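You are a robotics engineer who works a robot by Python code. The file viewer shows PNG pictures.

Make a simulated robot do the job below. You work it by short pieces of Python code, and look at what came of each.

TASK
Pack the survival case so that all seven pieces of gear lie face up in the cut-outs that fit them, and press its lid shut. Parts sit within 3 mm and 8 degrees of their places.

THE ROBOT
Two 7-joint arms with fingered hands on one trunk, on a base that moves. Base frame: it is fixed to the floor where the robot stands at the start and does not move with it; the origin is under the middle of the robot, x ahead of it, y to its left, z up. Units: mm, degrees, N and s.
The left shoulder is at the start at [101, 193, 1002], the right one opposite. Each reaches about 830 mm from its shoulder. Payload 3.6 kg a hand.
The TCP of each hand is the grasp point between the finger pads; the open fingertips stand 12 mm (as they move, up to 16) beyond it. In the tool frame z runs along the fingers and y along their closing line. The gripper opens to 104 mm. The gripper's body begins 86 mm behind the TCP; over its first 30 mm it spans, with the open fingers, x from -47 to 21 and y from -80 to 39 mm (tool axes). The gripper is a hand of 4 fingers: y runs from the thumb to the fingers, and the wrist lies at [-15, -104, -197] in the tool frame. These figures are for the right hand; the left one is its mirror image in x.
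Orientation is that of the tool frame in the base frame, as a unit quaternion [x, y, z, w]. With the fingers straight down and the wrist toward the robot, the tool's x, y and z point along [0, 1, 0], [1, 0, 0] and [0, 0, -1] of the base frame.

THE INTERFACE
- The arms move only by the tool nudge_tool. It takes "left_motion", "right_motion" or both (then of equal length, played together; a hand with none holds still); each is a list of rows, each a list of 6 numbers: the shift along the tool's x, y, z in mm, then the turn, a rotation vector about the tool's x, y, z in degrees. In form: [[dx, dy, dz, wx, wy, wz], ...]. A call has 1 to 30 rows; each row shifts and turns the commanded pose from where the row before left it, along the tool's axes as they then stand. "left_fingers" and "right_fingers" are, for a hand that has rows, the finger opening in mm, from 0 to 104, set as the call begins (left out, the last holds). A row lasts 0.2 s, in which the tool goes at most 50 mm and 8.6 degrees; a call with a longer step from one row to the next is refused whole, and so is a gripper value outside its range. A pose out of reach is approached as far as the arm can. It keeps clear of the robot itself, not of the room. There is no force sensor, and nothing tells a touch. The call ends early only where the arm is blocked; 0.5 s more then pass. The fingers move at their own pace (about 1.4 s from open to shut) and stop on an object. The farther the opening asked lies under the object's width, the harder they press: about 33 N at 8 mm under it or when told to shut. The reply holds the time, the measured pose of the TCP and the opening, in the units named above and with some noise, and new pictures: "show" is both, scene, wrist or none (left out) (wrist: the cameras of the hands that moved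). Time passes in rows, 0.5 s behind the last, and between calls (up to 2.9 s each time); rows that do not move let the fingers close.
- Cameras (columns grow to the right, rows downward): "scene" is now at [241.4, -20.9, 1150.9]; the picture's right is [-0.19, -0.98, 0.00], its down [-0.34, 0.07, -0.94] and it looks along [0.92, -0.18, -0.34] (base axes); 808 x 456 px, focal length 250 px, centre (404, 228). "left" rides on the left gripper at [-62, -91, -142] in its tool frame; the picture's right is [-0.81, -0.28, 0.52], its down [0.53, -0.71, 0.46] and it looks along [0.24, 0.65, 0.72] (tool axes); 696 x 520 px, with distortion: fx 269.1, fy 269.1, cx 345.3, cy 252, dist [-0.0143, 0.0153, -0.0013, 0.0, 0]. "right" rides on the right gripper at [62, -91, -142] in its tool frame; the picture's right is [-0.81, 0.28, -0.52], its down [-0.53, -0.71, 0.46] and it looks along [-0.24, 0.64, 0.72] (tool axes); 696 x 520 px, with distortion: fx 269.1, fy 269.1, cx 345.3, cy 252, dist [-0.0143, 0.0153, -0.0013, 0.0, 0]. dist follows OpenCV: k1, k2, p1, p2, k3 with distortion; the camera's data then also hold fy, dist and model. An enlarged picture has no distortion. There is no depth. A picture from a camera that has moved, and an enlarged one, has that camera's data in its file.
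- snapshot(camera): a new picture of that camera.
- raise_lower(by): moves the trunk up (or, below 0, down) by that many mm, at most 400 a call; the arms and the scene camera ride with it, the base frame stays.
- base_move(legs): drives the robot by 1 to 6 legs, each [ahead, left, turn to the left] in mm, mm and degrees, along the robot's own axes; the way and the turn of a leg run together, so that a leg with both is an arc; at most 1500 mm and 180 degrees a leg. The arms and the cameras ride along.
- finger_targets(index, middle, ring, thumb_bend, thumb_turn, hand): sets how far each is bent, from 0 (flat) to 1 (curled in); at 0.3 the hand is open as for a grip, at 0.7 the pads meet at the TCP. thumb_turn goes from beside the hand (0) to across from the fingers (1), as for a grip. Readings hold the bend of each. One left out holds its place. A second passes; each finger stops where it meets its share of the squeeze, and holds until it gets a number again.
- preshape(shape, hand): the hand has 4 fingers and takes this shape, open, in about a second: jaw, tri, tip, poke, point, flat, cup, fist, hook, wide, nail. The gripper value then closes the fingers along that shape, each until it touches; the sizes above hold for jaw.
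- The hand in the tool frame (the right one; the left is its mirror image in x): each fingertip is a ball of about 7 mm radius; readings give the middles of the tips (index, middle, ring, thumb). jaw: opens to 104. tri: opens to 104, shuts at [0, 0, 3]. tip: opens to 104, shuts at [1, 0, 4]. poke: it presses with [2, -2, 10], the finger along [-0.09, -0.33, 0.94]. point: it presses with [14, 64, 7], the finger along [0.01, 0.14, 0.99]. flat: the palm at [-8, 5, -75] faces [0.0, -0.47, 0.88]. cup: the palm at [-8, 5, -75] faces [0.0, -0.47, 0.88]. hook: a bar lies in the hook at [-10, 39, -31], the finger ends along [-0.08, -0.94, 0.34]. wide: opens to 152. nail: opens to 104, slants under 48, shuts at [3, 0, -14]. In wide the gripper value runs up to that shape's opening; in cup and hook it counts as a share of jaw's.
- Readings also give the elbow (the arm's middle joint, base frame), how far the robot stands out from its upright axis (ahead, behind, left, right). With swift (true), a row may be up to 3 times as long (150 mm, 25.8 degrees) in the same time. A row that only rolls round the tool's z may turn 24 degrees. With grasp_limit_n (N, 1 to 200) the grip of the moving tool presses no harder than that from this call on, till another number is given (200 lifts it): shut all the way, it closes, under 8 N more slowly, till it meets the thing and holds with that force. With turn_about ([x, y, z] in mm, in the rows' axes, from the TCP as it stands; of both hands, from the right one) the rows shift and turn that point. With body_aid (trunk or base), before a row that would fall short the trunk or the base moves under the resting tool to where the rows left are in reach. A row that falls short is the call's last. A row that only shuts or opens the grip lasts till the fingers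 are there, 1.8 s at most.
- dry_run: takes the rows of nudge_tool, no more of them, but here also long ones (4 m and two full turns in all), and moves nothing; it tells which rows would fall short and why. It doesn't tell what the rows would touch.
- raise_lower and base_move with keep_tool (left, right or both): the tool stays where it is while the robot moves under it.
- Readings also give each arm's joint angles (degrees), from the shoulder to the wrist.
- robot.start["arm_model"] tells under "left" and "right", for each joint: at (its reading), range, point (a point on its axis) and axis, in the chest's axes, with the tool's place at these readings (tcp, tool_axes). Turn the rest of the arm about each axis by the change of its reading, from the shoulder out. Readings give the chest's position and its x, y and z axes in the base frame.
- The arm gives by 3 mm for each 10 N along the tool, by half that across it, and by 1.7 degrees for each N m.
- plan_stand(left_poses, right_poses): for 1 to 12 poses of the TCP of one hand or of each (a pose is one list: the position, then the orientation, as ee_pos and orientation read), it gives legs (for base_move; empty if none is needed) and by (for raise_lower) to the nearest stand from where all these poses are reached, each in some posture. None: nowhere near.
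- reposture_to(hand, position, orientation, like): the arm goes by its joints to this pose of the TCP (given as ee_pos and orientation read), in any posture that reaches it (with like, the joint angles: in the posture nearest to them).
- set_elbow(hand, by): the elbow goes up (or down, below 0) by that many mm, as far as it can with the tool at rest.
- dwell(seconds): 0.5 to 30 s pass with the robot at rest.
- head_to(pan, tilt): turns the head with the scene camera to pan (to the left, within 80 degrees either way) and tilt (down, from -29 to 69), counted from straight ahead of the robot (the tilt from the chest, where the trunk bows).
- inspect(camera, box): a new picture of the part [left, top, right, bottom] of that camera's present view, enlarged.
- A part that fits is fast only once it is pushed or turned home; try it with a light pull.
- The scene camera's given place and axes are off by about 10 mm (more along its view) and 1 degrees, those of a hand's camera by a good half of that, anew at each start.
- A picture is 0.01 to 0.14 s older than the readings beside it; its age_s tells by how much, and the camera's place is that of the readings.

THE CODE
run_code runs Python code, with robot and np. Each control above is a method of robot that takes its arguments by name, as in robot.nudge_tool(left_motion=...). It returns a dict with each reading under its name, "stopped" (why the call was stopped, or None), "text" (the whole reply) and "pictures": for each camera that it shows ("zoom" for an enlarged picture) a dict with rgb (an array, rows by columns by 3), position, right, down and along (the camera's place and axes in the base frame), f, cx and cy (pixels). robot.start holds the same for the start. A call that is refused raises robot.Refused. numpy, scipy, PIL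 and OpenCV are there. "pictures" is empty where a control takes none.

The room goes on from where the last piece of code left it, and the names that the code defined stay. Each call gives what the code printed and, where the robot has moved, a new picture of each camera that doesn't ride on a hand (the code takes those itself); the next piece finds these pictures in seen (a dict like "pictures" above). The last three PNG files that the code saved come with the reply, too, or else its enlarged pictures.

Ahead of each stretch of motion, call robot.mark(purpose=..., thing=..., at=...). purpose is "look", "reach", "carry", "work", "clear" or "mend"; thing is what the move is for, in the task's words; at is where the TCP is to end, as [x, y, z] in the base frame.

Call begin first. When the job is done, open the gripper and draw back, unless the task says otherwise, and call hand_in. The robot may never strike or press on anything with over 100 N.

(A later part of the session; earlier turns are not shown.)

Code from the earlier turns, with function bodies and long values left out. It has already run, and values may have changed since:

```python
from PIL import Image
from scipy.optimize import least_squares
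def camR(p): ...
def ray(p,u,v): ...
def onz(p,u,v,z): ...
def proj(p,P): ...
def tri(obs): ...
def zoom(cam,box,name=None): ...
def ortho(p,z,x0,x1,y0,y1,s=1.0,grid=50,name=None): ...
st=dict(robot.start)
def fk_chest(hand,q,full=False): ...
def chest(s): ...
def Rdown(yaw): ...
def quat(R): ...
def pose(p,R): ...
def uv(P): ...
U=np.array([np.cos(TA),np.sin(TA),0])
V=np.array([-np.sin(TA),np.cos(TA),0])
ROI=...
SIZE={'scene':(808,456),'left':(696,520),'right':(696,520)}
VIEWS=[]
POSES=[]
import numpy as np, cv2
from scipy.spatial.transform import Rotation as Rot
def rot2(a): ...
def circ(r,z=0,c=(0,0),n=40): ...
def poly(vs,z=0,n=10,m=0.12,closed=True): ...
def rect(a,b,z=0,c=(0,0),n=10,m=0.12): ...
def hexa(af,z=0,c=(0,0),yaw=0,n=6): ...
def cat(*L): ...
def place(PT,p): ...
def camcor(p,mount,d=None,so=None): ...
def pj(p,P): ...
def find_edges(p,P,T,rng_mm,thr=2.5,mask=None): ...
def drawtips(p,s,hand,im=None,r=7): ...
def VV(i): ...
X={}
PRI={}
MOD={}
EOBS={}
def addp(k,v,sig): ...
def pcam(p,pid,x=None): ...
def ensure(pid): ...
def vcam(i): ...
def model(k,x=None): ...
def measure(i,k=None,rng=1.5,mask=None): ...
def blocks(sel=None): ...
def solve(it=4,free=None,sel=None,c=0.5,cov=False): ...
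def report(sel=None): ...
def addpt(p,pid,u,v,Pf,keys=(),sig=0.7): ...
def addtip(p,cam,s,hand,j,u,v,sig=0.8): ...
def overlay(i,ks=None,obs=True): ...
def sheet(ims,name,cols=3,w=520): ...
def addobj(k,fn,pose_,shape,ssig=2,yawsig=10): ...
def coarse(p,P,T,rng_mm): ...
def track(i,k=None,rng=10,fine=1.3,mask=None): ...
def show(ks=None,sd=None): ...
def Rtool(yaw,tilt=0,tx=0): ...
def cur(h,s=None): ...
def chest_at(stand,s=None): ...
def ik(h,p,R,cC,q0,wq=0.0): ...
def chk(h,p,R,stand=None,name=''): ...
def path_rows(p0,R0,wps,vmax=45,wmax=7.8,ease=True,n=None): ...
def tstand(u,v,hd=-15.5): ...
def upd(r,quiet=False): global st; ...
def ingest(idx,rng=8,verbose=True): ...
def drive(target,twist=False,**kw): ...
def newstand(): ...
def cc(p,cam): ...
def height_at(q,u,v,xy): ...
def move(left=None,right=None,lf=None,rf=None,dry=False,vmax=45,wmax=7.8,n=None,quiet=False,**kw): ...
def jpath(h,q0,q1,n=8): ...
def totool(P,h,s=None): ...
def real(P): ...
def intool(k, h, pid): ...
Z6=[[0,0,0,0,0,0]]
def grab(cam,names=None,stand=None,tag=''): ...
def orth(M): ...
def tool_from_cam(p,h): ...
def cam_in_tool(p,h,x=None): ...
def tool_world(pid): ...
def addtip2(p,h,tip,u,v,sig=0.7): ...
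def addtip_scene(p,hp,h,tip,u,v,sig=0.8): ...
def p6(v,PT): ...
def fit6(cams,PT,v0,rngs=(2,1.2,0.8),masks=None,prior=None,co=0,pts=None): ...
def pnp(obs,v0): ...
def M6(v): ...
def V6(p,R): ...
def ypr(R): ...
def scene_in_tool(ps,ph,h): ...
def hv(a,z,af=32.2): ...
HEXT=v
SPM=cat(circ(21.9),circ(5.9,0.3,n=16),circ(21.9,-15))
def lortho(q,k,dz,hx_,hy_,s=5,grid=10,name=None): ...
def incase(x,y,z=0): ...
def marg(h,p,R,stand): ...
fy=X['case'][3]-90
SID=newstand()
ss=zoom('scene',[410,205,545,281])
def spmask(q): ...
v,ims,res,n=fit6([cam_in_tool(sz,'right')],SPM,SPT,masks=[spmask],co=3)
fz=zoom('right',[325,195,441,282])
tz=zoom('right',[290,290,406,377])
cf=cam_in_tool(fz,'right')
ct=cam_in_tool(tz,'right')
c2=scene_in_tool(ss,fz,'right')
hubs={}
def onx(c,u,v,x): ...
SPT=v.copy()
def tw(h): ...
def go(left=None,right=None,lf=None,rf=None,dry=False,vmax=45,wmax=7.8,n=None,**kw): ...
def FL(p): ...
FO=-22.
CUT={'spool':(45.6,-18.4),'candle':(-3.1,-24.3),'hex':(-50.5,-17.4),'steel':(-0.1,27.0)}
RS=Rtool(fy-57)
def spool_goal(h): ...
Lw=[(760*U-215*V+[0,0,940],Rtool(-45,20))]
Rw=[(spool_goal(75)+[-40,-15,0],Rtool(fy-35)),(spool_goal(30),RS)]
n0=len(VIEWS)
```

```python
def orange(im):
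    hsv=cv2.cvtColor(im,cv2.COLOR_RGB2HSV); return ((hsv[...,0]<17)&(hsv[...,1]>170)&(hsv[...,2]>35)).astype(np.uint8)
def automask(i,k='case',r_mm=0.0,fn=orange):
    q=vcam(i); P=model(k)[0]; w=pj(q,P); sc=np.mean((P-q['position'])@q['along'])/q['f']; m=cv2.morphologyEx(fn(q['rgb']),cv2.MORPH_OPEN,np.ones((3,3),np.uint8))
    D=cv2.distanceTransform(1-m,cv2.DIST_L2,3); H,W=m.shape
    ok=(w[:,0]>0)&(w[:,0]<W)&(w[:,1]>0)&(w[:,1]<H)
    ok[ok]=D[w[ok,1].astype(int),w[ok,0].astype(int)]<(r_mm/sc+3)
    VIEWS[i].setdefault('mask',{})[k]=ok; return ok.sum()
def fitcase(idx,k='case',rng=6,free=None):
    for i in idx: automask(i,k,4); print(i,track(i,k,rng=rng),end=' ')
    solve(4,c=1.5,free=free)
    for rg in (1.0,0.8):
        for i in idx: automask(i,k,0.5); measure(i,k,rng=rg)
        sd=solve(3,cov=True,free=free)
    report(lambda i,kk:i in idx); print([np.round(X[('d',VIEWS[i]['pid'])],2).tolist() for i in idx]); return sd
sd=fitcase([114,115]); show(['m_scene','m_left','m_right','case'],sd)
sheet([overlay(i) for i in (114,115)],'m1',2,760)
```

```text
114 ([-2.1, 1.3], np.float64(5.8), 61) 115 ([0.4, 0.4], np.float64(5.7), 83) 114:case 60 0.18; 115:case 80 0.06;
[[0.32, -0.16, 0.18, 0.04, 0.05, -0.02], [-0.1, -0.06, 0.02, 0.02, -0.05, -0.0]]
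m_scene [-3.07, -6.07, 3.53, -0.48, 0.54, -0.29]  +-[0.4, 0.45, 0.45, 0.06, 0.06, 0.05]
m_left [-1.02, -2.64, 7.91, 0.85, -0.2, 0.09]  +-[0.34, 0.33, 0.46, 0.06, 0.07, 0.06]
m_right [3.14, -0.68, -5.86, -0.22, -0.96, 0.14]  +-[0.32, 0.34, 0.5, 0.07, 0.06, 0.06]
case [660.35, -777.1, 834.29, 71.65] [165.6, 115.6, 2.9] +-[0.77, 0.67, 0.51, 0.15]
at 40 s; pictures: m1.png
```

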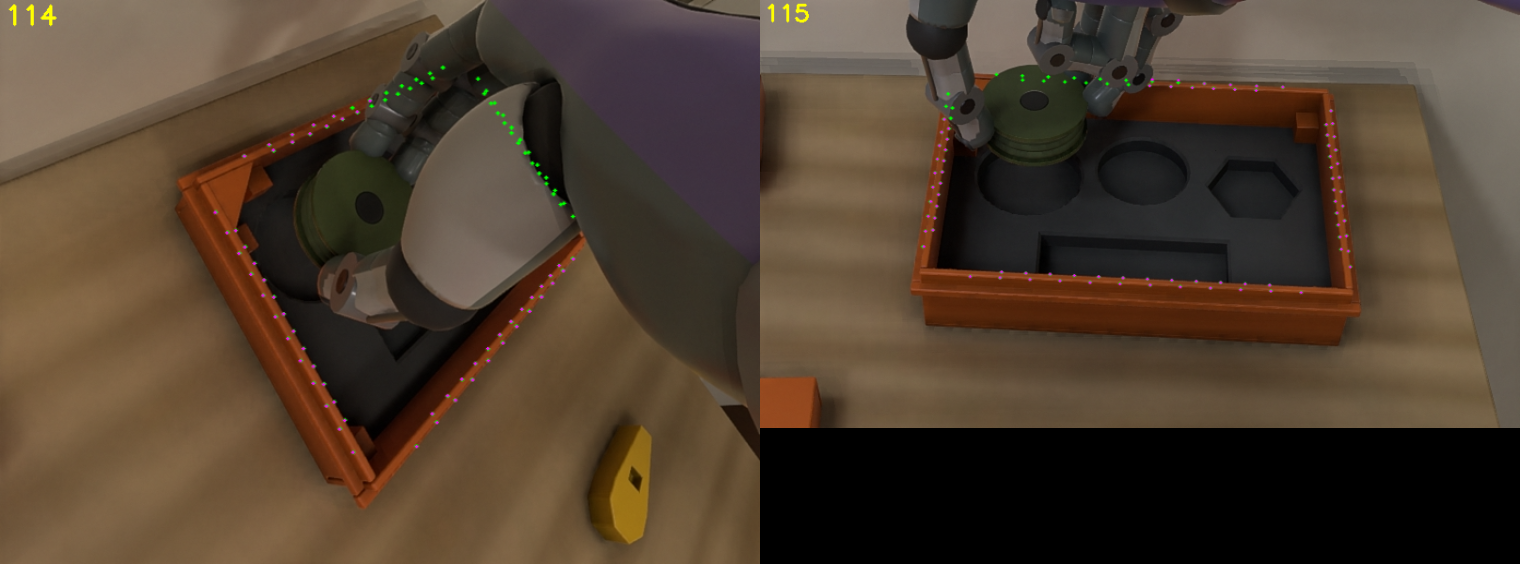

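```python
def curpid(cam):
    full=robot.snapshot(camera=cam)['pictures'][cam]
    for pid in range(len(POSES)-1,-1,-1):
        P=POSES[pid]
        if P['cam']==cam and P['stand']==SID and np.allclose(P['full']['position'],full['position'],atol=0.01) and np.allclose(P['full']['along'],full['along'],atol=1e-5): ensure(pid); return pid
    POSES.append(dict(cam=cam,full=full,stand=SID,tag='',st=dict(st))); ensure(len(POSES)-1); return len(POSES)-1
def zat(cam,P,r=35,pid=None):
    pid=curpid(cam) if pid is None else pid; q=pcam(POSES[pid]['full'],pid); W,H=SIZE[cam]
    c=proj(q,P)[0]; d=(np.array(P)-q['position'])@q['along']; s=min(1,max(1/6.,2.3*r*q['f']/d/H)); hw=np.array([W,H])*s/2; c=np.clip(c,hw,np.array([W,H])-hw)
    z=robot.inspect(camera=cam,box=[int(c[0]-hw[0]),int(c[1]-hw[1]),int(c[0]+hw[0]),int(c[1]+hw[1])])['pictures']['zoom']
    z=pcam(z,pid); z['_c']={}; return z
def tocase(P,k='case'): return rot2(-X[k][3])@(np.array(P)-X[k][:3])
def colmask(c,fn,r=4):
    m=cv2.morphologyEx(fn(c['rgb']),cv2.MORPH_OPEN,np.ones((3,3),np.uint8)); D=cv2.distanceTransform(1-m,cv2.DIST_L2,3); H,W=m.shape
    return lambda w:D[np.clip(w[:,1].astype(int),0,H-1),np.clip(w[:,0].astype(int),0,W-1)]<r
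def green(im):
    hsv=cv2.cvtColor(im,cv2.COLOR_RGB2HSV); return ((hsv[...,0]>24)&(hsv[...,0]<60)&(hsv[...,1]>70)).astype(np.uint8)
def spool_fit(v0,cams):
    masks=[]
    for c in cams:
        P,T=p6(v0,SPM); out=P-v0[:3]; out[:,2]=0; tocam=c['position']-v0[:3]; tocam[2]=0
        cs=(out@tocam)/np.linalg.norm(out,axis=1)/np.linalg.norm(tocam)
        m=np.ones(len(P),bool); m[:40]=cs[:40]<-0.1; m[56:]=cs[56:]>0.3; g=colmask(c,green,7)
        masks.append(lambda w,m=m,g=g:m&g(w))
    return fit6(cams,SPM,v0,rngs=(1.5,1.0,0.7),masks=masks,prior=[5,5,5,3,3,3])
def held(h,vt):
    p,R=tw(h); return V6(R@vt[:3]+p,R@M6(vt))
def level(v): return np.r_[v[:3],0,0,0]
v0=level(held('right',SPT)); print('by hand',tocase(v0[:3]))
cams=[zat('right',v0[:3]-[0,0,7],30),zat('scene',v0[:3]-[0,0,7],30)]
v,ims,res,n=spool_fit(v0,cams); print('both',tocase(v[:3]),ypr(M6(v)),res,n,'want',CUT['spool'])
for j in (0,1):
    w,_,res,n=spool_fit(v0,cams[j:j+1]); print(j,tocase(w[:3]),ypr(M6(w)),res,n)
sheet(ims,'m1',2,760)
```

```text
by hand [ 44.2 -17.   22.9]
both [ 43.5 -17.4  22.2] yaw -0.0 tilt(-1.9,-0.1) 0.10973216736070002 [35, 46] want (45.6, -18.4)
0 [ 44.2 -17.4  23.1] yaw -0.0 tilt(-0.5,-0.4) 0.049822612458158604 [30]
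1 [ 43.2 -14.6  25. ] yaw -0.0 tilt(-0.9,-0.2) 0.11368047075640886 [45]
at 40 s; pictures: m1.png
```

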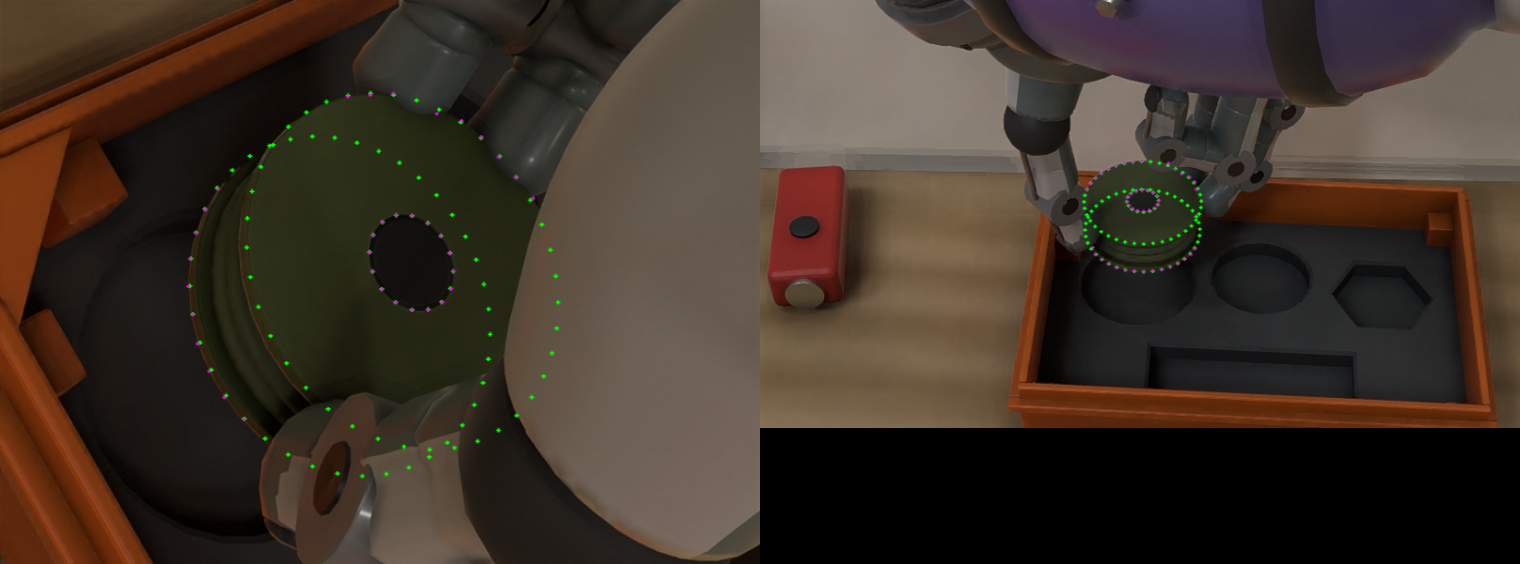

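```python
def fitcut(fn,s0,cams,k='case',fo=FO,free=None,rng=(1.2,0.8,0.6),ch=1.2,thr=1.5):
    """fn(s)->(P,T) outline (ccw) in the object's frame, s[-1]=depth; uses walls that face each camera"""
    s=np.array(s0,float)
    def mod(s):
        P,T=fn(s); A=P.copy();A[:,2]=fo-ch; B=P.copy();B[:,2]=fo-s[-1]; return place((np.vstack([A,B]),np.vstack([T,T])),X[k])
    for rg in rng:
        P,T=mod(s); N=np.c_[T[:,1],-T[:,0],0*T[:,0]]; O=[]
        for c in cams:
            c.setdefault('_c',{}); d=c['position']-P; d/=np.linalg.norm(d,axis=1)[:,None]; m=(N*d).sum(1)<-0.2
            hsv=cv2.cvtColor(c['rgb'],cv2.COLOR_RGB2HSV); bad=cv2.dilate((hsv[...,1]>110).astype(np.uint8),np.ones((7,7),np.uint8)); w=pj(c,P); H,W=bad.shape
            m&=bad[np.clip(w[:,1].astype(int),0,H-1),np.clip(w[:,0].astype(int),0,W-1)]==0
            O.append(find_edges(c,P,T,rg,thr=thr,mask=m))
        def f(w):
            Q=mod(w)[0]; return np.r_[np.concatenate([((pj(c,Q[o[:,0].astype(int)])-o[:,1:3])*o[:,3:5]).sum(1)*o[:,5] for c,o in zip(cams,O) if len(o)]),0.3*(w-s0)]
        r=least_squares(f,s,loss='cauchy',f_scale=.2); s=r.x
    return s,[len(o) for o in O],round(float(np.median(np.abs(r.fun))),2)
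cz=[vcam(i) for i in (103,108,112,115)]+[zat('scene',incase(0,-10,-22),45)]
print('spool',fitcut(lambda s:circ(s[2],c=s[:2]),[45.6,-18.4,22.4,7],cz+cams[:1]))
print('candle',fitcut(lambda s:circ(s[2],c=s[:2]),[-3.1,-24.3,19.2,7],cz))
print('hex',fitcut(lambda s:hexa(s[2],c=s[:2],yaw=s[3]),[-50.5,-17.4,33.5,30,7],cz))
print('steel',fitcut(lambda s:rect(s[2],24,c=s[:2]),[0,27,76.8,7],cz))
Image.fromarray(np.vstack([lortho(cams[0],'case',-23.2,90,62),lortho(cz[-1],'case',-23.2,90,62)])).save('m1.png')
```

```text
spool (array([ 45.8, -18.3,  22.6,   7.7]), [33, 33, 23, 7, 8, 3], 0.08)
candle (array([ -3.1, -24.4,  19.6,   7.8]), [34, 34, 25, 34, 34], 0.05)
hex (array([-51. , -17.2,  34.5,  30.1,   7.8]), [34, 35, 2, 35, 35], 0.07)
steel (array([-0.6, 26.8, 77. ,  7.9]), [20, 36, 20, 20, 20], 0.04)
at 40 s; pictures: m1.png
```

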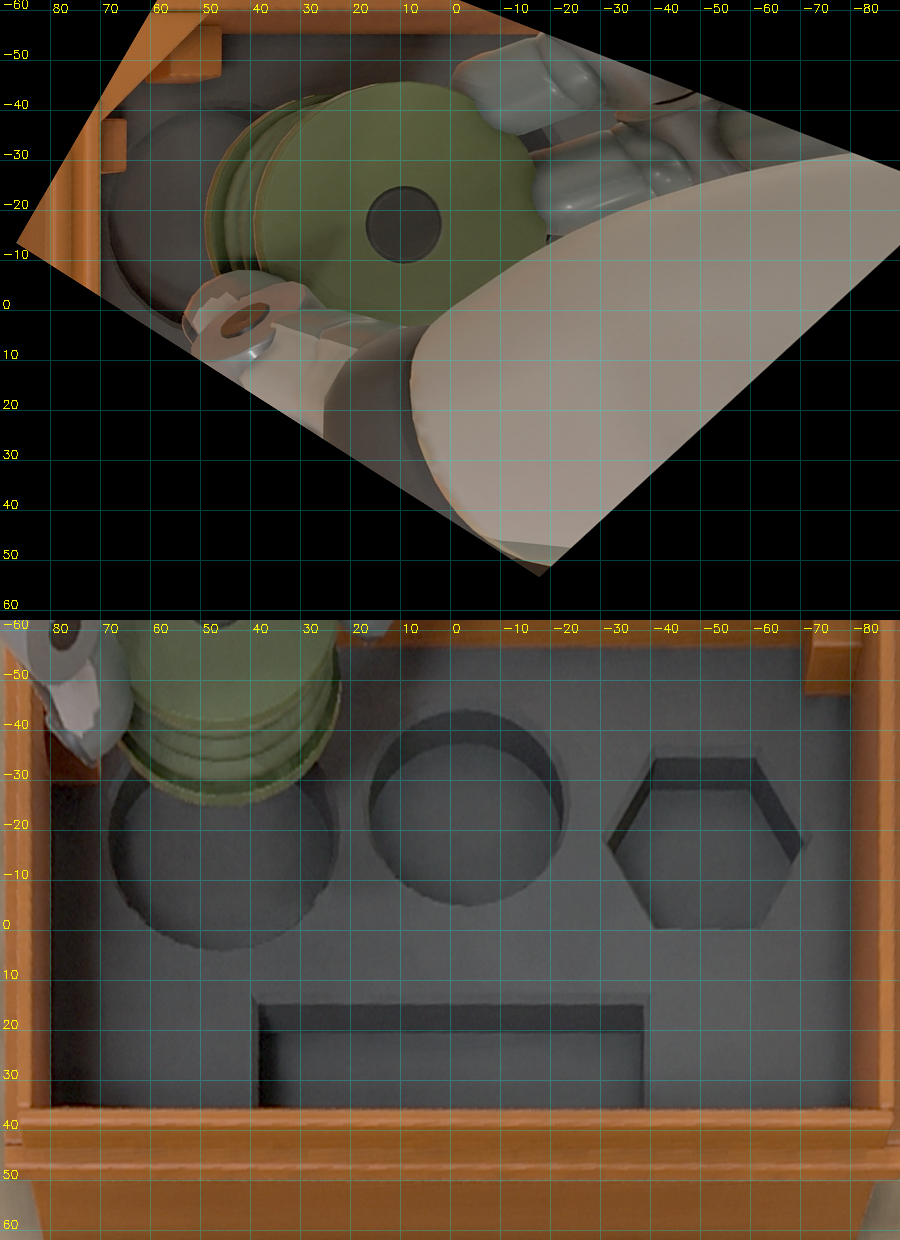

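```python
CUT={'spool':(45.8,-18.5),'candle':(-3.1,-24.5),'hex':(-51.0,-17.3),'steel':(-0.6,27.0)}
def shift(h,d_case,k='case',dyaw=0,about=None,via=None,**kw):
    p,R=tw(h); d=rot2(X[k][3])@np.array(d_case,float); Rz=rot2(dyaw); a=p if about is None else np.array(about)
    g=Rz@(p-a)+a+d; w=[(g,Rz@R)]
    if via: w=[(np.r_[g[:2],p[2]+via],Rz@R)]+w
    return go(**{h:w},**kw)
now=np.array([43.8,-17.4,22.5]); want=np.array([*CUT['spool'],FO+15+2])
r=shift('right',want-now,via=-5,vmax=10)
v0=level(held('right',SPT)); print('by hand',tocase(v0[:3]))
n0=len(VIEWS); grab('right',['case']); grab('scene',['case']); sd=fitcase([n0,n0+1],rng=3); show(['case'])
v0=level(held('right',SPT)); print('by hand',tocase(v0[:3]))
cams=[zat('right',v0[:3]-[0,0,7],35),zat('scene',v0[:3]-[0,0,7],30)]
v,ims,res,n=spool_fit(v0,cams); print('both',tocase(v[:3]),ypr(M6(v)),res,n,'want',want)
def bright(im,g=0.65): return (255*(im/255.)**g).astype(np.uint8)
sheet([bright(c['rgb']) for c in cams],'m1',2,780)
```

```text
right at [ 691.3 -741.7  829.8] err [-0.4 -1.7  0.2] [-0.13, -0.09, 0.13] open 37.0 tips [[8.8, 24.7, 3.0], [-9.7, 25.4, 4.4], [-25.4, -4.4, -65.8], [-0.1, -26.3, 3.4]] 
   q [115.1, -1.5, -95.8, 64.8, 56.3, -104.4, 125.6] el [451.0, -845.1, 1073.1]
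by hand [ 44.4 -18.3  -4.4]
116 ([1.2, -2.0], np.float64(5.5), 56) 117 ([0.8, 0.4], np.float64(5.8), 75) 116:case 56 0.31; 117:case 74 0.08;
[[-0.33, 0.41, -0.28, -0.08, -0.04, 0.02], [-0.06, -0.06, 0.0, 0.03, -0.03, -0.0]]
case [659.98, -777.41, 834.56, 71.62] [165.6, 115.6, 2.9] 
by hand [ 45.7 -18.   -5. ]
both [ 46.4 -18.1  -4.2] yaw 0.0 tilt(-1.4,-0.7) 0.11298999675773659 [29, 45] want [ 45.8 -18.5  -5. ]
at 41 s; pictures: scene, m1.png
```

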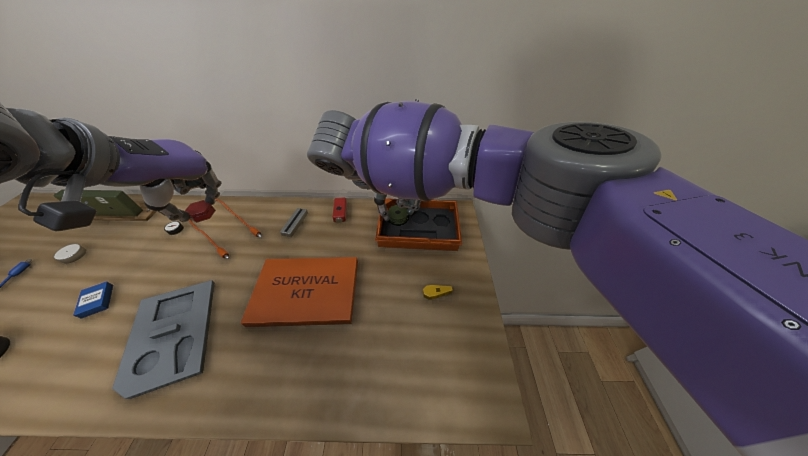

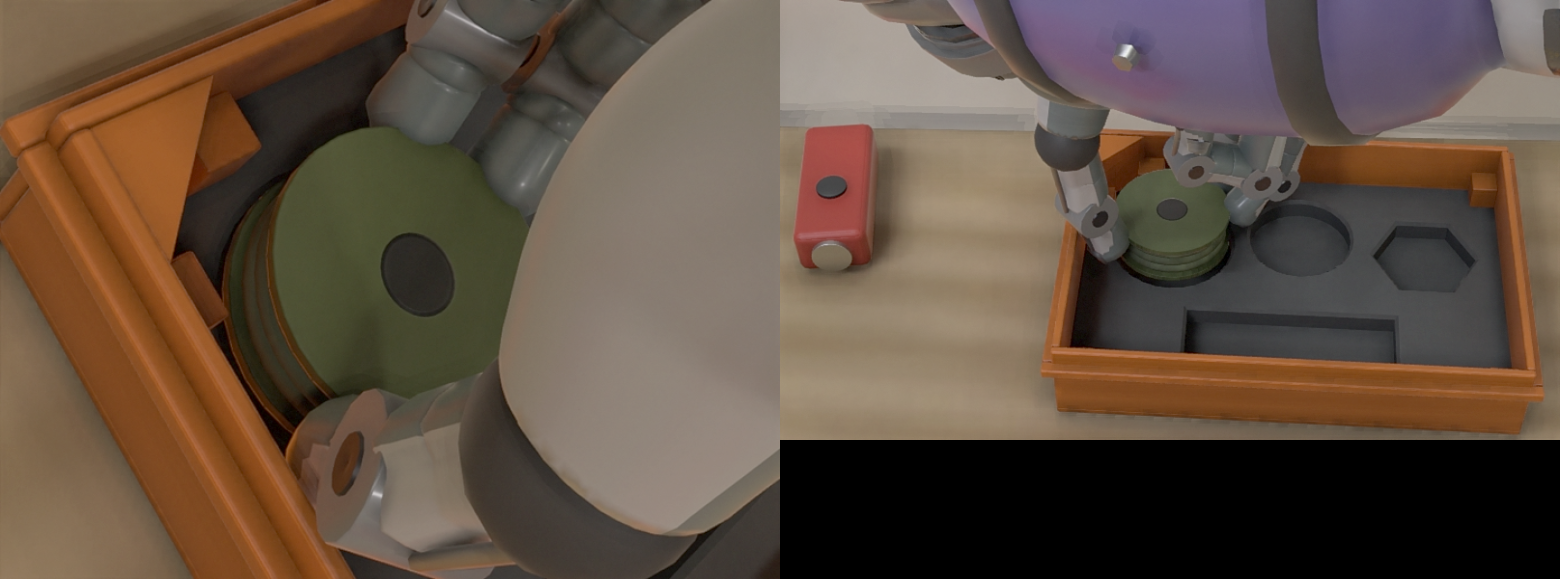

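```python
def ensure(pid):
    if ('d',pid) not in X: addp(('d',pid),np.zeros(6),[.35,.35,.35,.08,.08,.08] if POSES[pid]['cam']=='scene' else [.8,.8,.8,.18,.18,.18])
for pid,P in enumerate(POSES):
    if ('d',pid) in X and P['cam']!='scene': PRI[('d',pid)]=(np.zeros(6),np.array([.8,.8,.8,.18,.18,.18]))
sd=fitcase([114,115,116,117],rng=2); show(['m_scene','m_left','m_right','case','tray','lid'],sd)
v0=level(held('right',SPT)); print('by hand',tocase(v0[:3]))
cams=[zat('right',v0[:3]-[0,0,7],35),zat('scene',v0[:3]-[0,0,7],30)]
v,ims,res,n=spool_fit(v0,cams); print('both',tocase(v[:3]),ypr(M6(v)),res,n,'want',want)
Image.fromarray(np.hstack([lortho(c,np.r_[incase(*CUT['spool']),X['case'][3]],FO,32,32,s=10,grid=5) for c in cams])).save('m1.png')
```

```text
114 ([-0.4, 0.4], np.float64(6.0), 61) 115 ([0.0, 0.0], np.float64(5.8), 83) 116 ([0.0, -0.4], np.float64(5.6), 55) 117 ([0.0, 0.0], np.float64(5.8), 75) 114:case 60 0.11; 115:case 80 0.06; 116:case 54 0.09; 117:case 74 0.09;
[[0.74, -0.39, 0.56, 0.09, 0.1, -0.04], [-0.03, -0.05, 0.03, 0.02, -0.01, -0.0], [-0.38, 0.77, -0.24, -0.13, -0.05, 0.02], [-0.04, -0.05, 0.01, 0.03, -0.02, -0.0]]
m_scene [-3.0, -6.02, 3.45, -0.47, 0.55, -0.28]  +-[0.47, 0.48, 0.59, 0.07, 0.06, 0.05]
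m_left [-0.95, -3.06, 7.62, 0.82, -0.27, 0.13]  +-[0.44, 0.42, 0.66, 0.1, 0.1, 0.1]
m_right [2.92, -0.49, -5.85, -0.21, -0.93, 0.16]  +-[0.44, 0.45, 0.65, 0.11, 0.1, 0.1]
case [660.14, -777.24, 834.26, 71.63] [165.6, 115.6, 2.9] +-[0.97, 0.9, 0.65, 0.15]
tray [544.27, -327.93, 809.62, 185.85] [158.0, 108.1, 19.6] +-[0.6, 0.5, 0.57, 0.13]
lid [565.83, -537.37, 818.1, 76.72] [172.2, 122.4] +-[0.75, 0.66, 0.59, 0.14]
by hand [ 46.  -17.5  -5. ]
both [ 46.5 -17.9  -4.1] yaw -0.1 tilt(-1.1,-1.1) 0.1721041379065285 [29, 45] want [ 45.8 -18.5  -5. ]
at 41 s; pictures: m1.png
```

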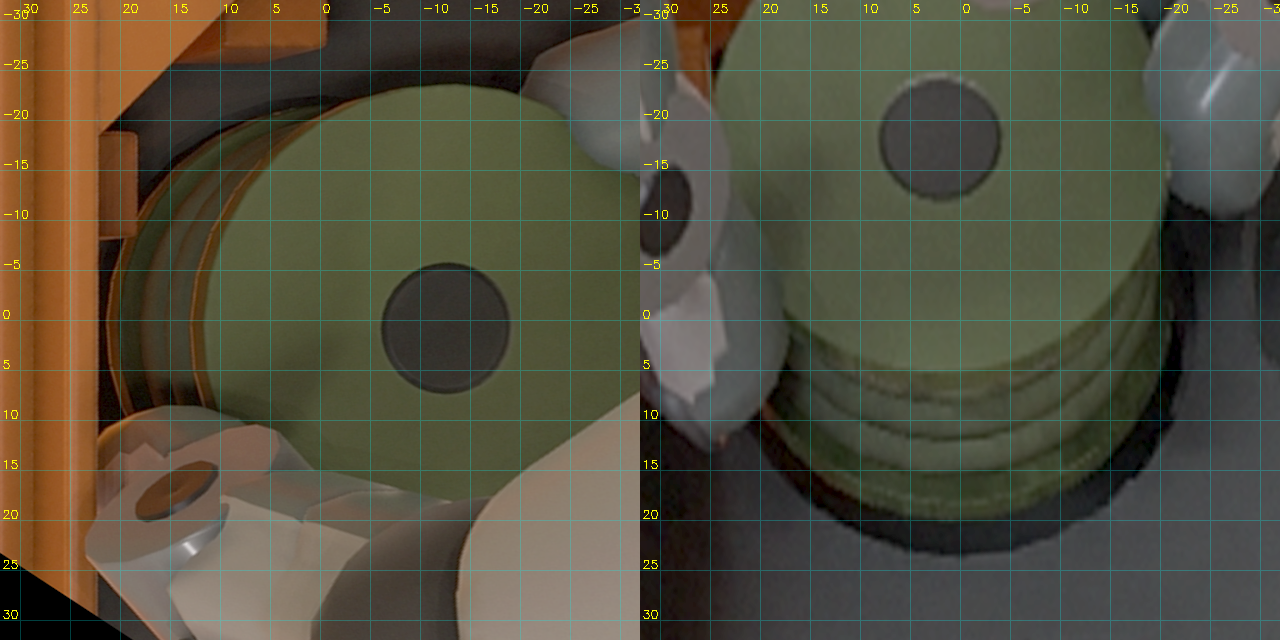

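```python
r=shift('right',[-0.5,-0.6,-6.6],via=-1.5,vmax=4,n=3)
def relook(h,k='case',rng=3):
    n0=len(VIEWS); ids=[]
    for cam in (h,'scene'):
        pid=curpid(cam); z=zat_raw(cam,ROI[k][0],ROI[k][1]*.8,pid); VIEWS.append(dict(pid=pid,obj=k,p=z)); ids.append(len(VIEWS)-1)
    for i in ids: automask(i,k,3); track(i,k,rng=rng)
    fr_=[('d',VIEWS[i]['pid']) for i in ids]; solve(4,c=1.5,free=fr_)
    for rg in (1.0,0.8):
        for i in ids: automask(i,k,0.5); measure(i,k,rng=rg)
        solve(3,free=fr_)
    report(lambda i,kk:i in ids); print([np.round(X[f_],2).tolist() for f_ in fr_]); return ids
def zat_raw(cam,P,r,pid):
    q=pcam(POSES[pid]['full'],pid); W,H=SIZE[cam]
    c=proj(q,P)[0]; d=(np.array(P)-q['position'])@q['along']; s=min(1,max(1/6.,2.3*r*q['f']/d/H)); hw=np.array([W,H])*s/2; c=np.clip(c,hw,np.array([W,H])-hw)
    return robot.inspect(camera=cam,box=[int(c[0]-hw[0]),int(c[1]-hw[1]),int(c[0]+hw[0]),int(c[1]+hw[1])])['pictures']['zoom']
relook('right')
v0=level(held('right',SPT)); print('by hand',tocase(v0[:3]))
cams=[zat('right',v0[:3]-[0,0,7],35),zat('scene',v0[:3]-[0,0,7],30)]
sheet([bright(c['rgb']) for c in cams],'m1',2,780)
```

```text
right at [ 692.2 -740.8  824.7] err [ 1.  -0.1  2.2] [0.04, -0.06, 0.25] open 37.0 tips [[8.8, 24.7, 3.0], [-9.7, 25.4, 4.4], [-25.4, -4.4, -65.8], [-0.1, -26.3, 3.4]] 
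   q [114.5, -1.5, -96.0, 64.6, 55.8, -103.8, 125.7] el [450.6, -847.9, 1070.3]
118:case 52 0.09; 119:case 62 0.07;
[[0.35, 0.46, -0.09, -0.08, 0.07, -0.0], [0.13, -0.04, -0.01, 0.02, 0.06, -0.0]]
by hand [ 45.7 -18.2  -9.4]
at 42 s; pictures: scene, m1.png
```

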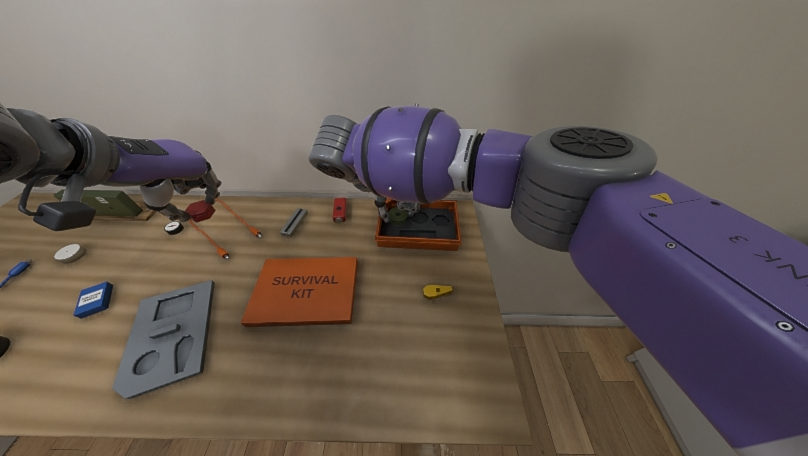

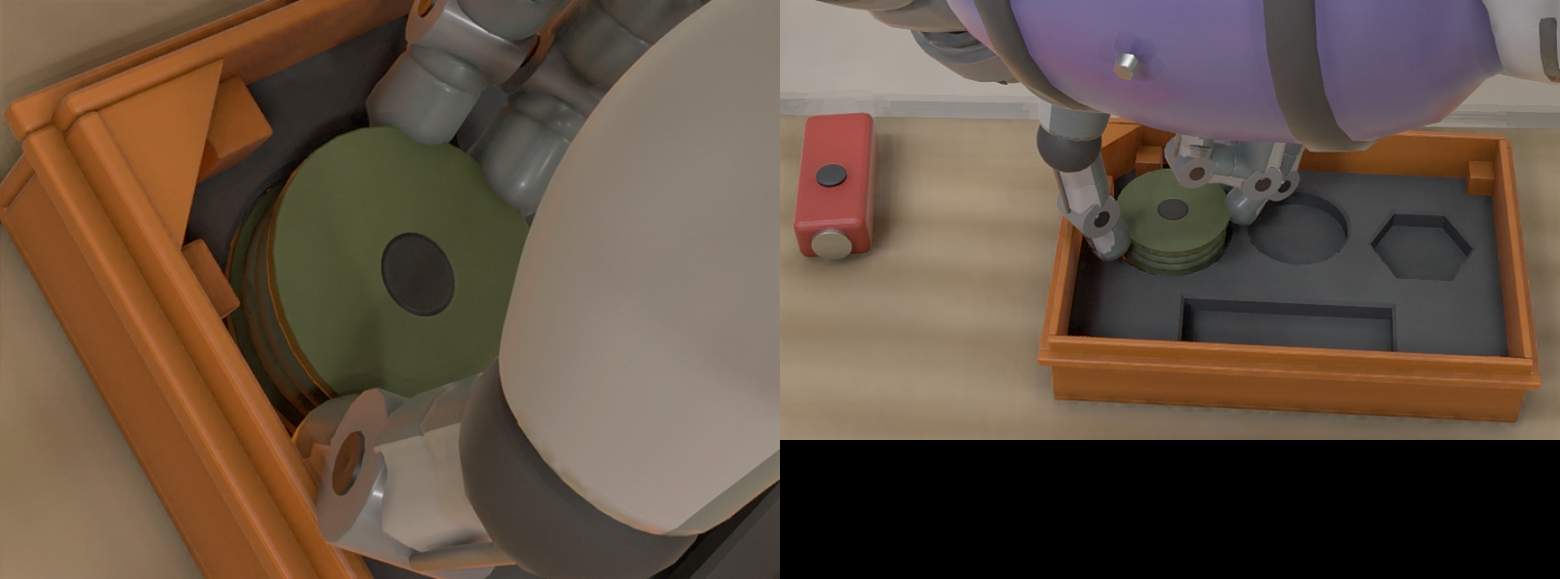

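```python
robot.mark(purpose='clear',thing='spool',at=FL(cur('right')[0]+[0,0,70]))
r=upd(robot.nudge_tool(right_motion=Z6,right_fingers=46),True); print(st['right_opening'],st['right_fingertips'],st['right_ee_pos'])
relook('right')
v0=np.r_[incase(*CUT['spool'],FO+7),0,0,0]
cams=[zat('right',v0[:3]-[0,0,4],35),zat('scene',v0[:3]-[0,0,4],30)]
HUB=cat(circ(21.9),circ(5.9,0.3,n=16))
def topmask(c,v0,n=40,N=56,fn=green):
    P=p6(v0,HUB)[0]; out=P-v0[:3]; tocam=c['position']-v0[:3]; out[:,2]=0; tocam[2]=0; m=np.ones(N,bool); m[:n]=((out@tocam)/np.linalg.norm(out,axis=1)/np.linalg.norm(tocam))[:n]<-0.1; g=colmask(c,fn,7); return lambda w:m&g(w)
v,ims,res,n=fit6(cams,HUB,v0,masks=[topmask(c,v0) for c in cams],co=5,prior=[5,5,5,4,4,4]); print(tocase(v[:3]),ypr(M6(v)),res,n)
sheet([bright(i) for i in ims],'m1',2,780)
```

```text
44.2 [[8.9, 28.4, 3.4], [-8.4, 28.7, 5.0], [-25.4, -4.4, -65.8], [-0.4, -30.6, 3.7]] [690.8, -740.3, 825.1]
120:case 43 0.09; 121:case 62 0.19;
[[1.38, -0.82, 0.5, 0.12, 0.19, -0.02], [0.12, -0.07, -0.02, 0.03, 0.06, -0.0]]
[ 47.1 -17.7 -11.1] yaw -0.0 tilt(-0.1,-4.0) 0.044870578194809684 [5, 32]
at 43 s; pictures: scene, m1.png
```

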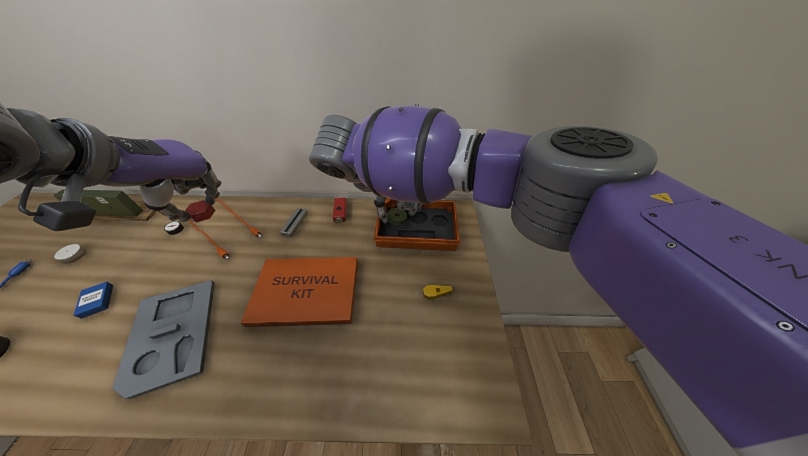

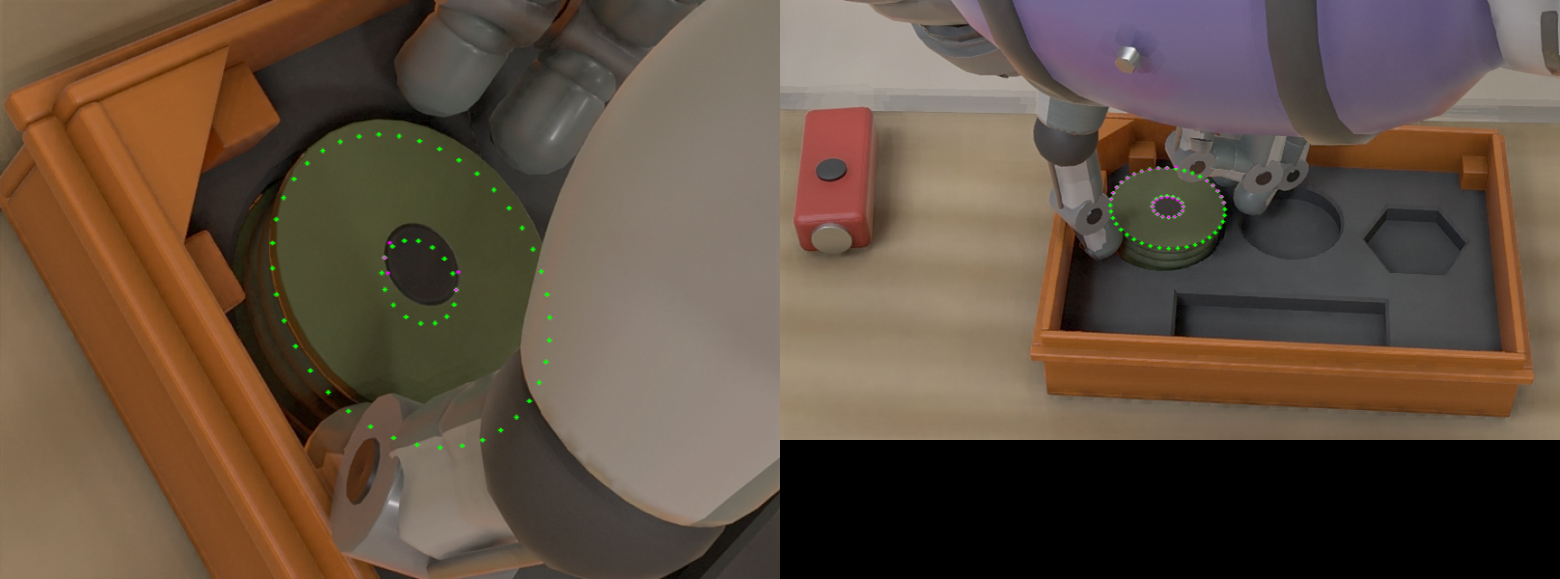

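```python
NCASE=0
def moved(k):
    """the thing k has moved: keep its old pose for the old views"""
    global NCASE; NCASE+=1; old='%s#%d'%(k,NCASE); X[old]=X[k].copy(); PRI[old]=PRI[k]; MOD[old]=MOD[k]
    for (i,kk) in list(EOBS):
        if kk==k: EOBS[(i,old)]=EOBS.pop((i,kk))
    PRI[k]=(X[k].copy(),np.array([15,15,0.15,5.])); return old
e1,e2=EOBS.pop((120,'case')),EOBS.pop((121,'case')); old=moved('case'); EOBS[(120,'case')]=e1; EOBS[(121,'case')]=e2
fr_=['case',('d',VIEWS[120]['pid']),('d',VIEWS[121]['pid'])]
for it in range(3):
    solve(3,free=fr_)
    for i in (120,121): automask(i,'case',1); measure(i,'case',rng=1.0)
report(lambda i,k:i>=120); print(X['case']-X[old],[np.round(X[f_],2).tolist() for f_ in fr_[1:]])
cams=[zat('right',v0[:3]-[0,0,4],35),zat('scene',v0[:3]-[0,0,4],30)]
def blobc(c,P,rmm=9):
    w=pj(c,np.array(P)[None])[0]; sc=((P-c['position'])@c['along'])/c['f']; g=green(c['rgb']); g=cv2.morphologyEx(g,cv2.MORPH_OPEN,np.ones((3,3),np.uint8))
    n,lab,stt,cen=cv2.connectedComponentsWithStats(1-g); j=min([j for j in range(1,n) if 30<stt[j,4]*sc*sc<200],key=lambda j:np.linalg.norm(cen[j]-w)); return cen[j]+.5
P,e=tri([(c,*blobc(c,v0[:3])) for c in cams]); print('hub',tocase(P),e)
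v0=np.r_[P,0,0,0]; v,ims,res,n=fit6(cams,HUB,v0,masks=[topmask(c,v0) for c in cams],prior=[5,5,5,6,6,6]); print(tocase(v[:3]),ypr(M6(v)),res,n)
sheet([bright(i) for i in ims],'m1',2,780)
```

```text
120:case 50 0.11; 121:case 63 0.15;
[ 0.   1.  -0.   0.1] [[1.1, -0.03, 0.57, 0.02, 0.14, -0.03], [0.1, -0.05, -0.03, 0.02, 0.05, -0.0]]
hub [ 45.9 -18.7 -10.8] [0.587225764522001, 0.5872257645218768]
[ 45.5 -19.  -11.2] yaw 0.0 tilt(1.5,-2.9) 0.17674237223616854 [27, 30]
at 43 s; pictures: m1.png
```

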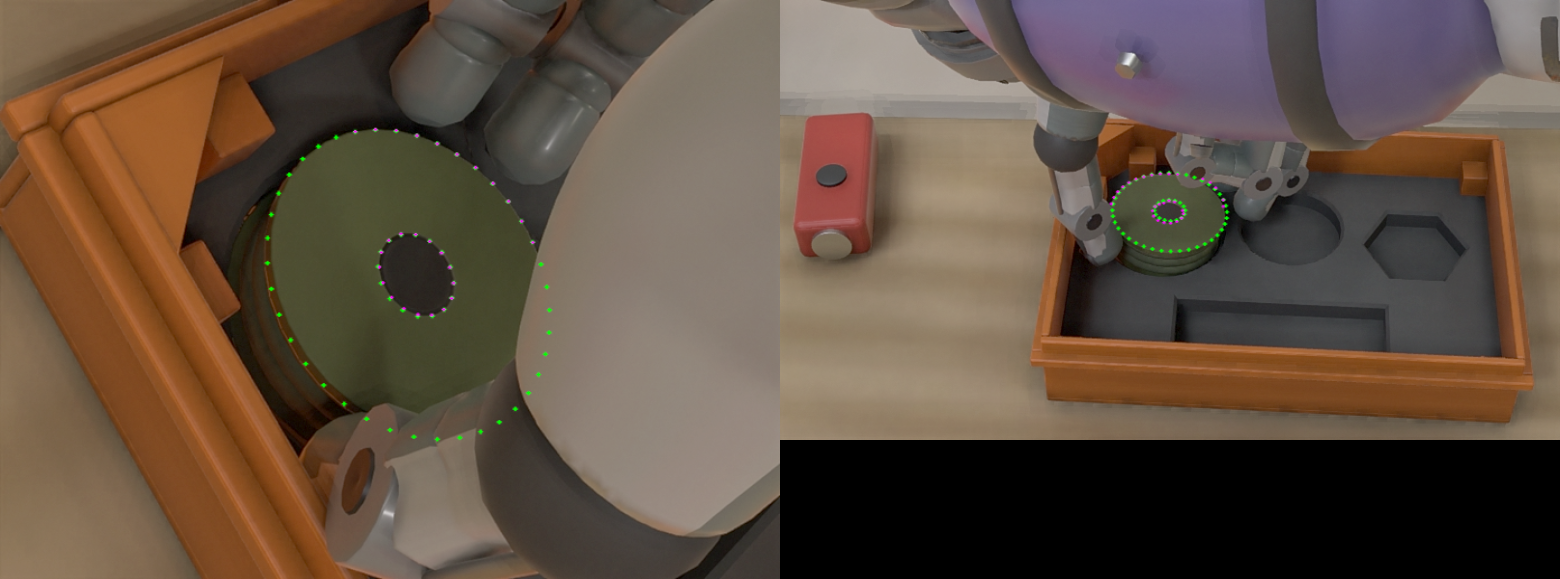

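```python
r=shift('right',[0,0,22],vmax=10)
def refit_case(h,k='case',rng=4,mv=True):
    old=moved(k) if mv else None; ids=[]
    for cam in ([h] if isinstance(h,str) else list(h))+['scene']:
        pid=curpid(cam); z=zat_raw(cam,X[k][:3]-[0,0,8],ROI[k][1]*.8,pid); VIEWS.append(dict(pid=pid,obj=k,p=z)); ids.append(len(VIEWS)-1)
    for i in ids: automask(i,k,3); track(i,k,rng=rng)
    fr_=[('d',VIEWS[i]['pid']) for i in ids]+([k] if mv else []); solve(4,c=1.5,free=fr_)
    for rg in (1.0,0.8):
        for i in ids: automask(i,k,0.5); measure(i,k,rng=rg)
        solve(3,free=fr_)
    report(lambda i,kk:i in ids); print([np.round(X[f_],2).tolist() for f_ in fr_],'' if not mv else 'moved %s'%np.round(X[k]-X[old],2)); return ids
refit_case('right')
def spool_now(h='right'):
    v0=np.r_[incase(*CUT['spool'],FO+9),0,0,0]
    cams=[zat(h,v0[:3]-[0,0,4],35),zat('scene',v0[:3]-[0,0,4],30)]
    P,e=tri([(c,*blobc(c,v0[:3])) for c in cams]); print('hub',tocase(P),e)
    v0=np.r_[P,0,0,0]; v,ims,res,n=fit6(cams,HUB,v0,masks=[topmask(c,v0) for c in cams],prior=[5,5,5,6,6,6]); print(tocase(v[:3]),ypr(M6(v)),res,n)
    sheet([bright(i) for i in ims],'m1',2,780)
spool_now()
```

```text
right at [ 692.8 -739.9  846.4] err [ 1.6  2.3 -0.9] [-0.05, -0.05, -0.15] open 46.1 tips [[8.9, 28.4, 3.4], [-8.7, 30.2, 3.9], [-25.4, -7.8, -55.5], [1.1, -31.1, 3.5]] 
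   q [117.2, -1.2, -96.1, 65.6, 58.3, -105.0, 125.5] el [450.0, -850.9, 1079.9]
122:case 55 0.06; 123:case 79 0.08;
[[0.07, 0.31, 0.25, -0.04, -0.01, -0.0], [-0.02, -0.04, 0.03, 0.02, -0.01, 0.0], [661.0, -773.23, 834.25, 71.62]] moved [ 0.8  3.   0.  -0.1]
hub [ 45.5 -18.3 -13.6] [0.017459222124592187, 0.017459222124472637]
[ 45.4 -18.3 -14. ] yaw 0.0 tilt(-0.9,0.9) 0.06952176414426894 [31, 32]
at 44 s; pictures: scene, m1.png
```

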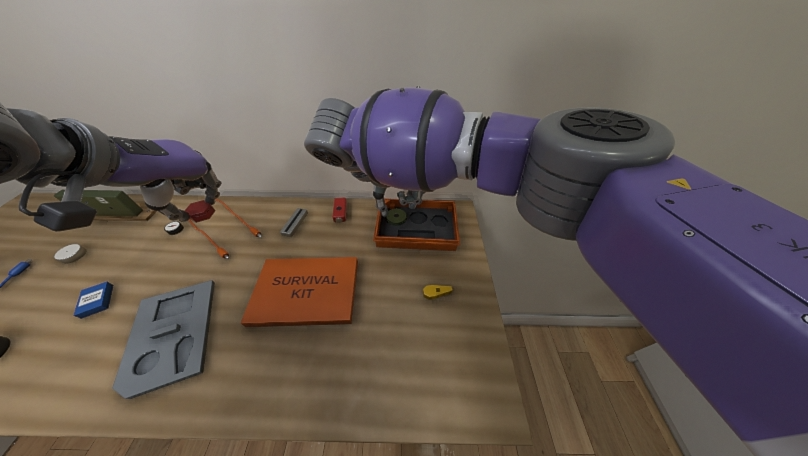

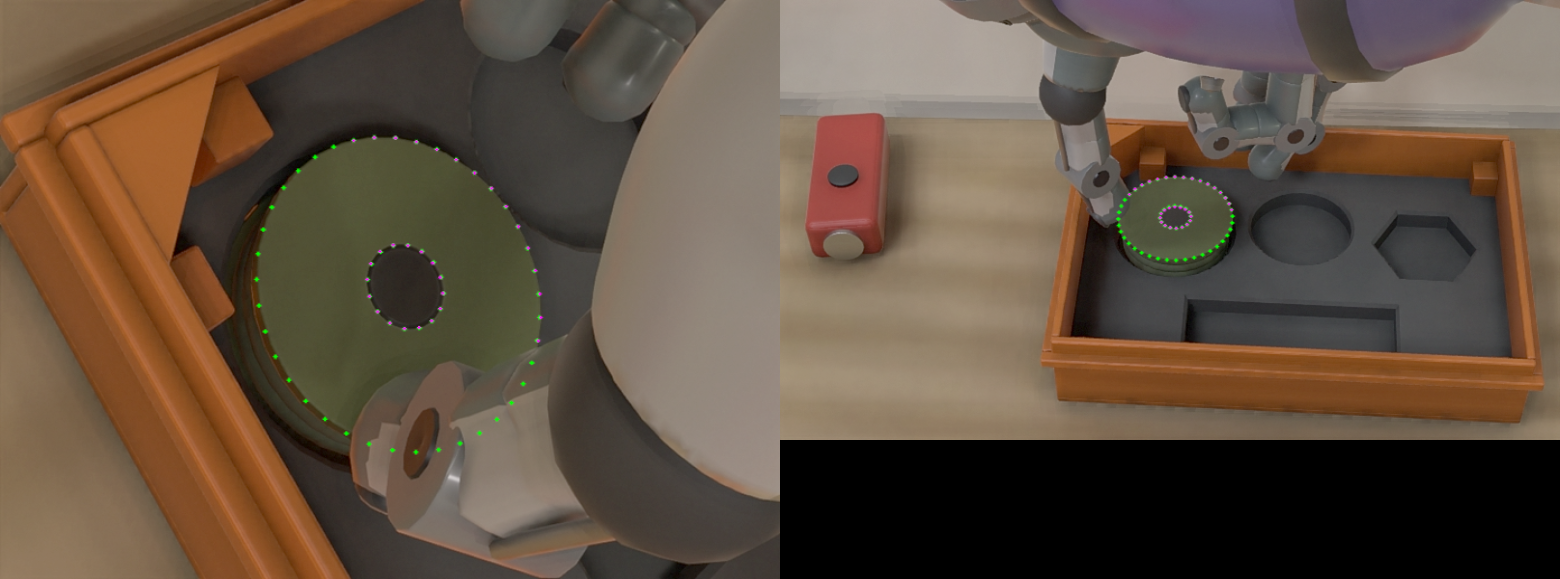

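```python
def red(im):
    hsv=cv2.cvtColor(im,cv2.COLOR_RGB2HSV); return (((hsv[...,0]<7)|(hsv[...,0]>172))&(hsv[...,1]>130)).astype(np.uint8)
HEXM=cat(hexa(32.0,-0.25),hexa(33.0,-15))
def sil_mask(c,v,PT,ntop):
    """far edges of the top outline and near edges of the bottom outline"""
    P,T=p6(v,PT); up=M6(v)[:,2]; N=np.cross(T,up); d=c['position']-P; d/=np.linalg.norm(d,axis=1)[:,None]; f_=(N*d).sum(1)
    m=np.zeros(len(P),bool); m[:ntop]=f_[:ntop]<-0.08; m[ntop:]=f_[ntop:]>0.12; return m
def edge_mask(c,fn,r=3.5):
    m=cv2.morphologyEx(fn(c['rgb']),cv2.MORPH_OPEN,np.ones((3,3),np.uint8)); m=cv2.morphologyEx(m,cv2.MORPH_CLOSE,np.ones((7,7),np.uint8)); D=cv2.distanceTransform(1-m,cv2.DIST_L2,3); H,W=m.shape
    return lambda w:D[np.clip(w[:,1].astype(int),0,H-1),np.clip(w[:,0].astype(int),0,W-1)]<r
def fitsil(cams,PT,ntop,v0,fn,co=0,prior=(5,5,5,4,4,4),r=8,rngs=(1.5,1.0,0.7)):
    ms=[(lambda w,m=sil_mask(c,v0,PT,ntop),g=edge_mask(c,fn,r):m&g(w)) for c in cams]
    return fit6(cams,PT,v0,rngs=rngs,masks=ms,prior=prior,co=co)
def totoolv(v,h): p,R=tw(h); return V6(R.T@(v[:3]-p),R.T@M6(v))
v0=held('left',HEXT); cams=[zat('left',v0[:3]-[0,0,7],25),zat('scene',v0[:3]-[0,0,7],25)]
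v,ims,res,n=fitsil(cams,HEXM,36,v0,red,co=3); print(HEXT[:3],totoolv(v,'left')[:3],ypr(M6(v0)),ypr(M6(v)),res,n)
v,_,res,n=fitsil(cams[:1],HEXM,36,v0,red,co=3); print(totoolv(v,'left')[:3],ypr(M6(v)),res,n)
sheet([bright(i) for i in ims],'m1',2,700)
def goal(vt,P,yaw):
    R=rot2(yaw)@M6(vt).T; return np.array(P)-R@vt[:3],R
fy=X['case'][3]-90
hexgoal=lambda h:goal(HEXT,incase(*CUT['hex'],FO+15+h),fy)
pr,Rr=tw('right')
Rw=[(pr+[-15,-10,55],Rr),(760*U-760*V+[0,0,940],Rtool(-30)),(660*U-900*V+[0,0,930],Rtool(20))]
Lw=[(tw('left')[0]+[-10,-25,0],tw('left')[1]),(790*U-430*V+[0,0,925],Rtool(-35,20)),(hexgoal(65)[0]+[-15,15,0],hexgoal(0)[1]),hexgoal(30)]
print(go(right=Rw,dry=True),go(left=Lw,dry=True),go(left=Lw+[hexgoal(-4)],dry=True),go(Lw,Rw,dry=True))
```

```text
[-0.9 -1.4  0.9] [-1.1 -2.5 -0.8] yaw -45.6 tilt(0.9,-0.0) yaw -46.2 tilt(0.6,-0.2) 0.051374595105266714 [8, 29]
[1.1 0.4 2.9] yaw -46.8 tilt(-0.8,-1.2) 0.0709597188481551 [20]
15 rows: every row is in reach
12 rows: left hand would fall short: row 5, 6, 7, 8, 9, 10, 11 (row 5: the arm would meet the other arm; short by 29.0 mm and 1.0 degrees; the last pose is in reach with the trunk moved by 50.0 mm; with body_aid the robot looks for a place from which the rows are in reach)
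12 rows: left hand would fall short: row 5, 6, 7, 8, 9, 10 (row 5: the arm would meet the other arm; short by 44.0 mm and 2.0 degrees; the last pose is in reach with the trunk moved by 50.0 mm; with body_aid the robot looks for a place from which the rows are in reach)
15 rows: every row is in reach
True False False True
at 44 s; pictures: scene, m1.png
```

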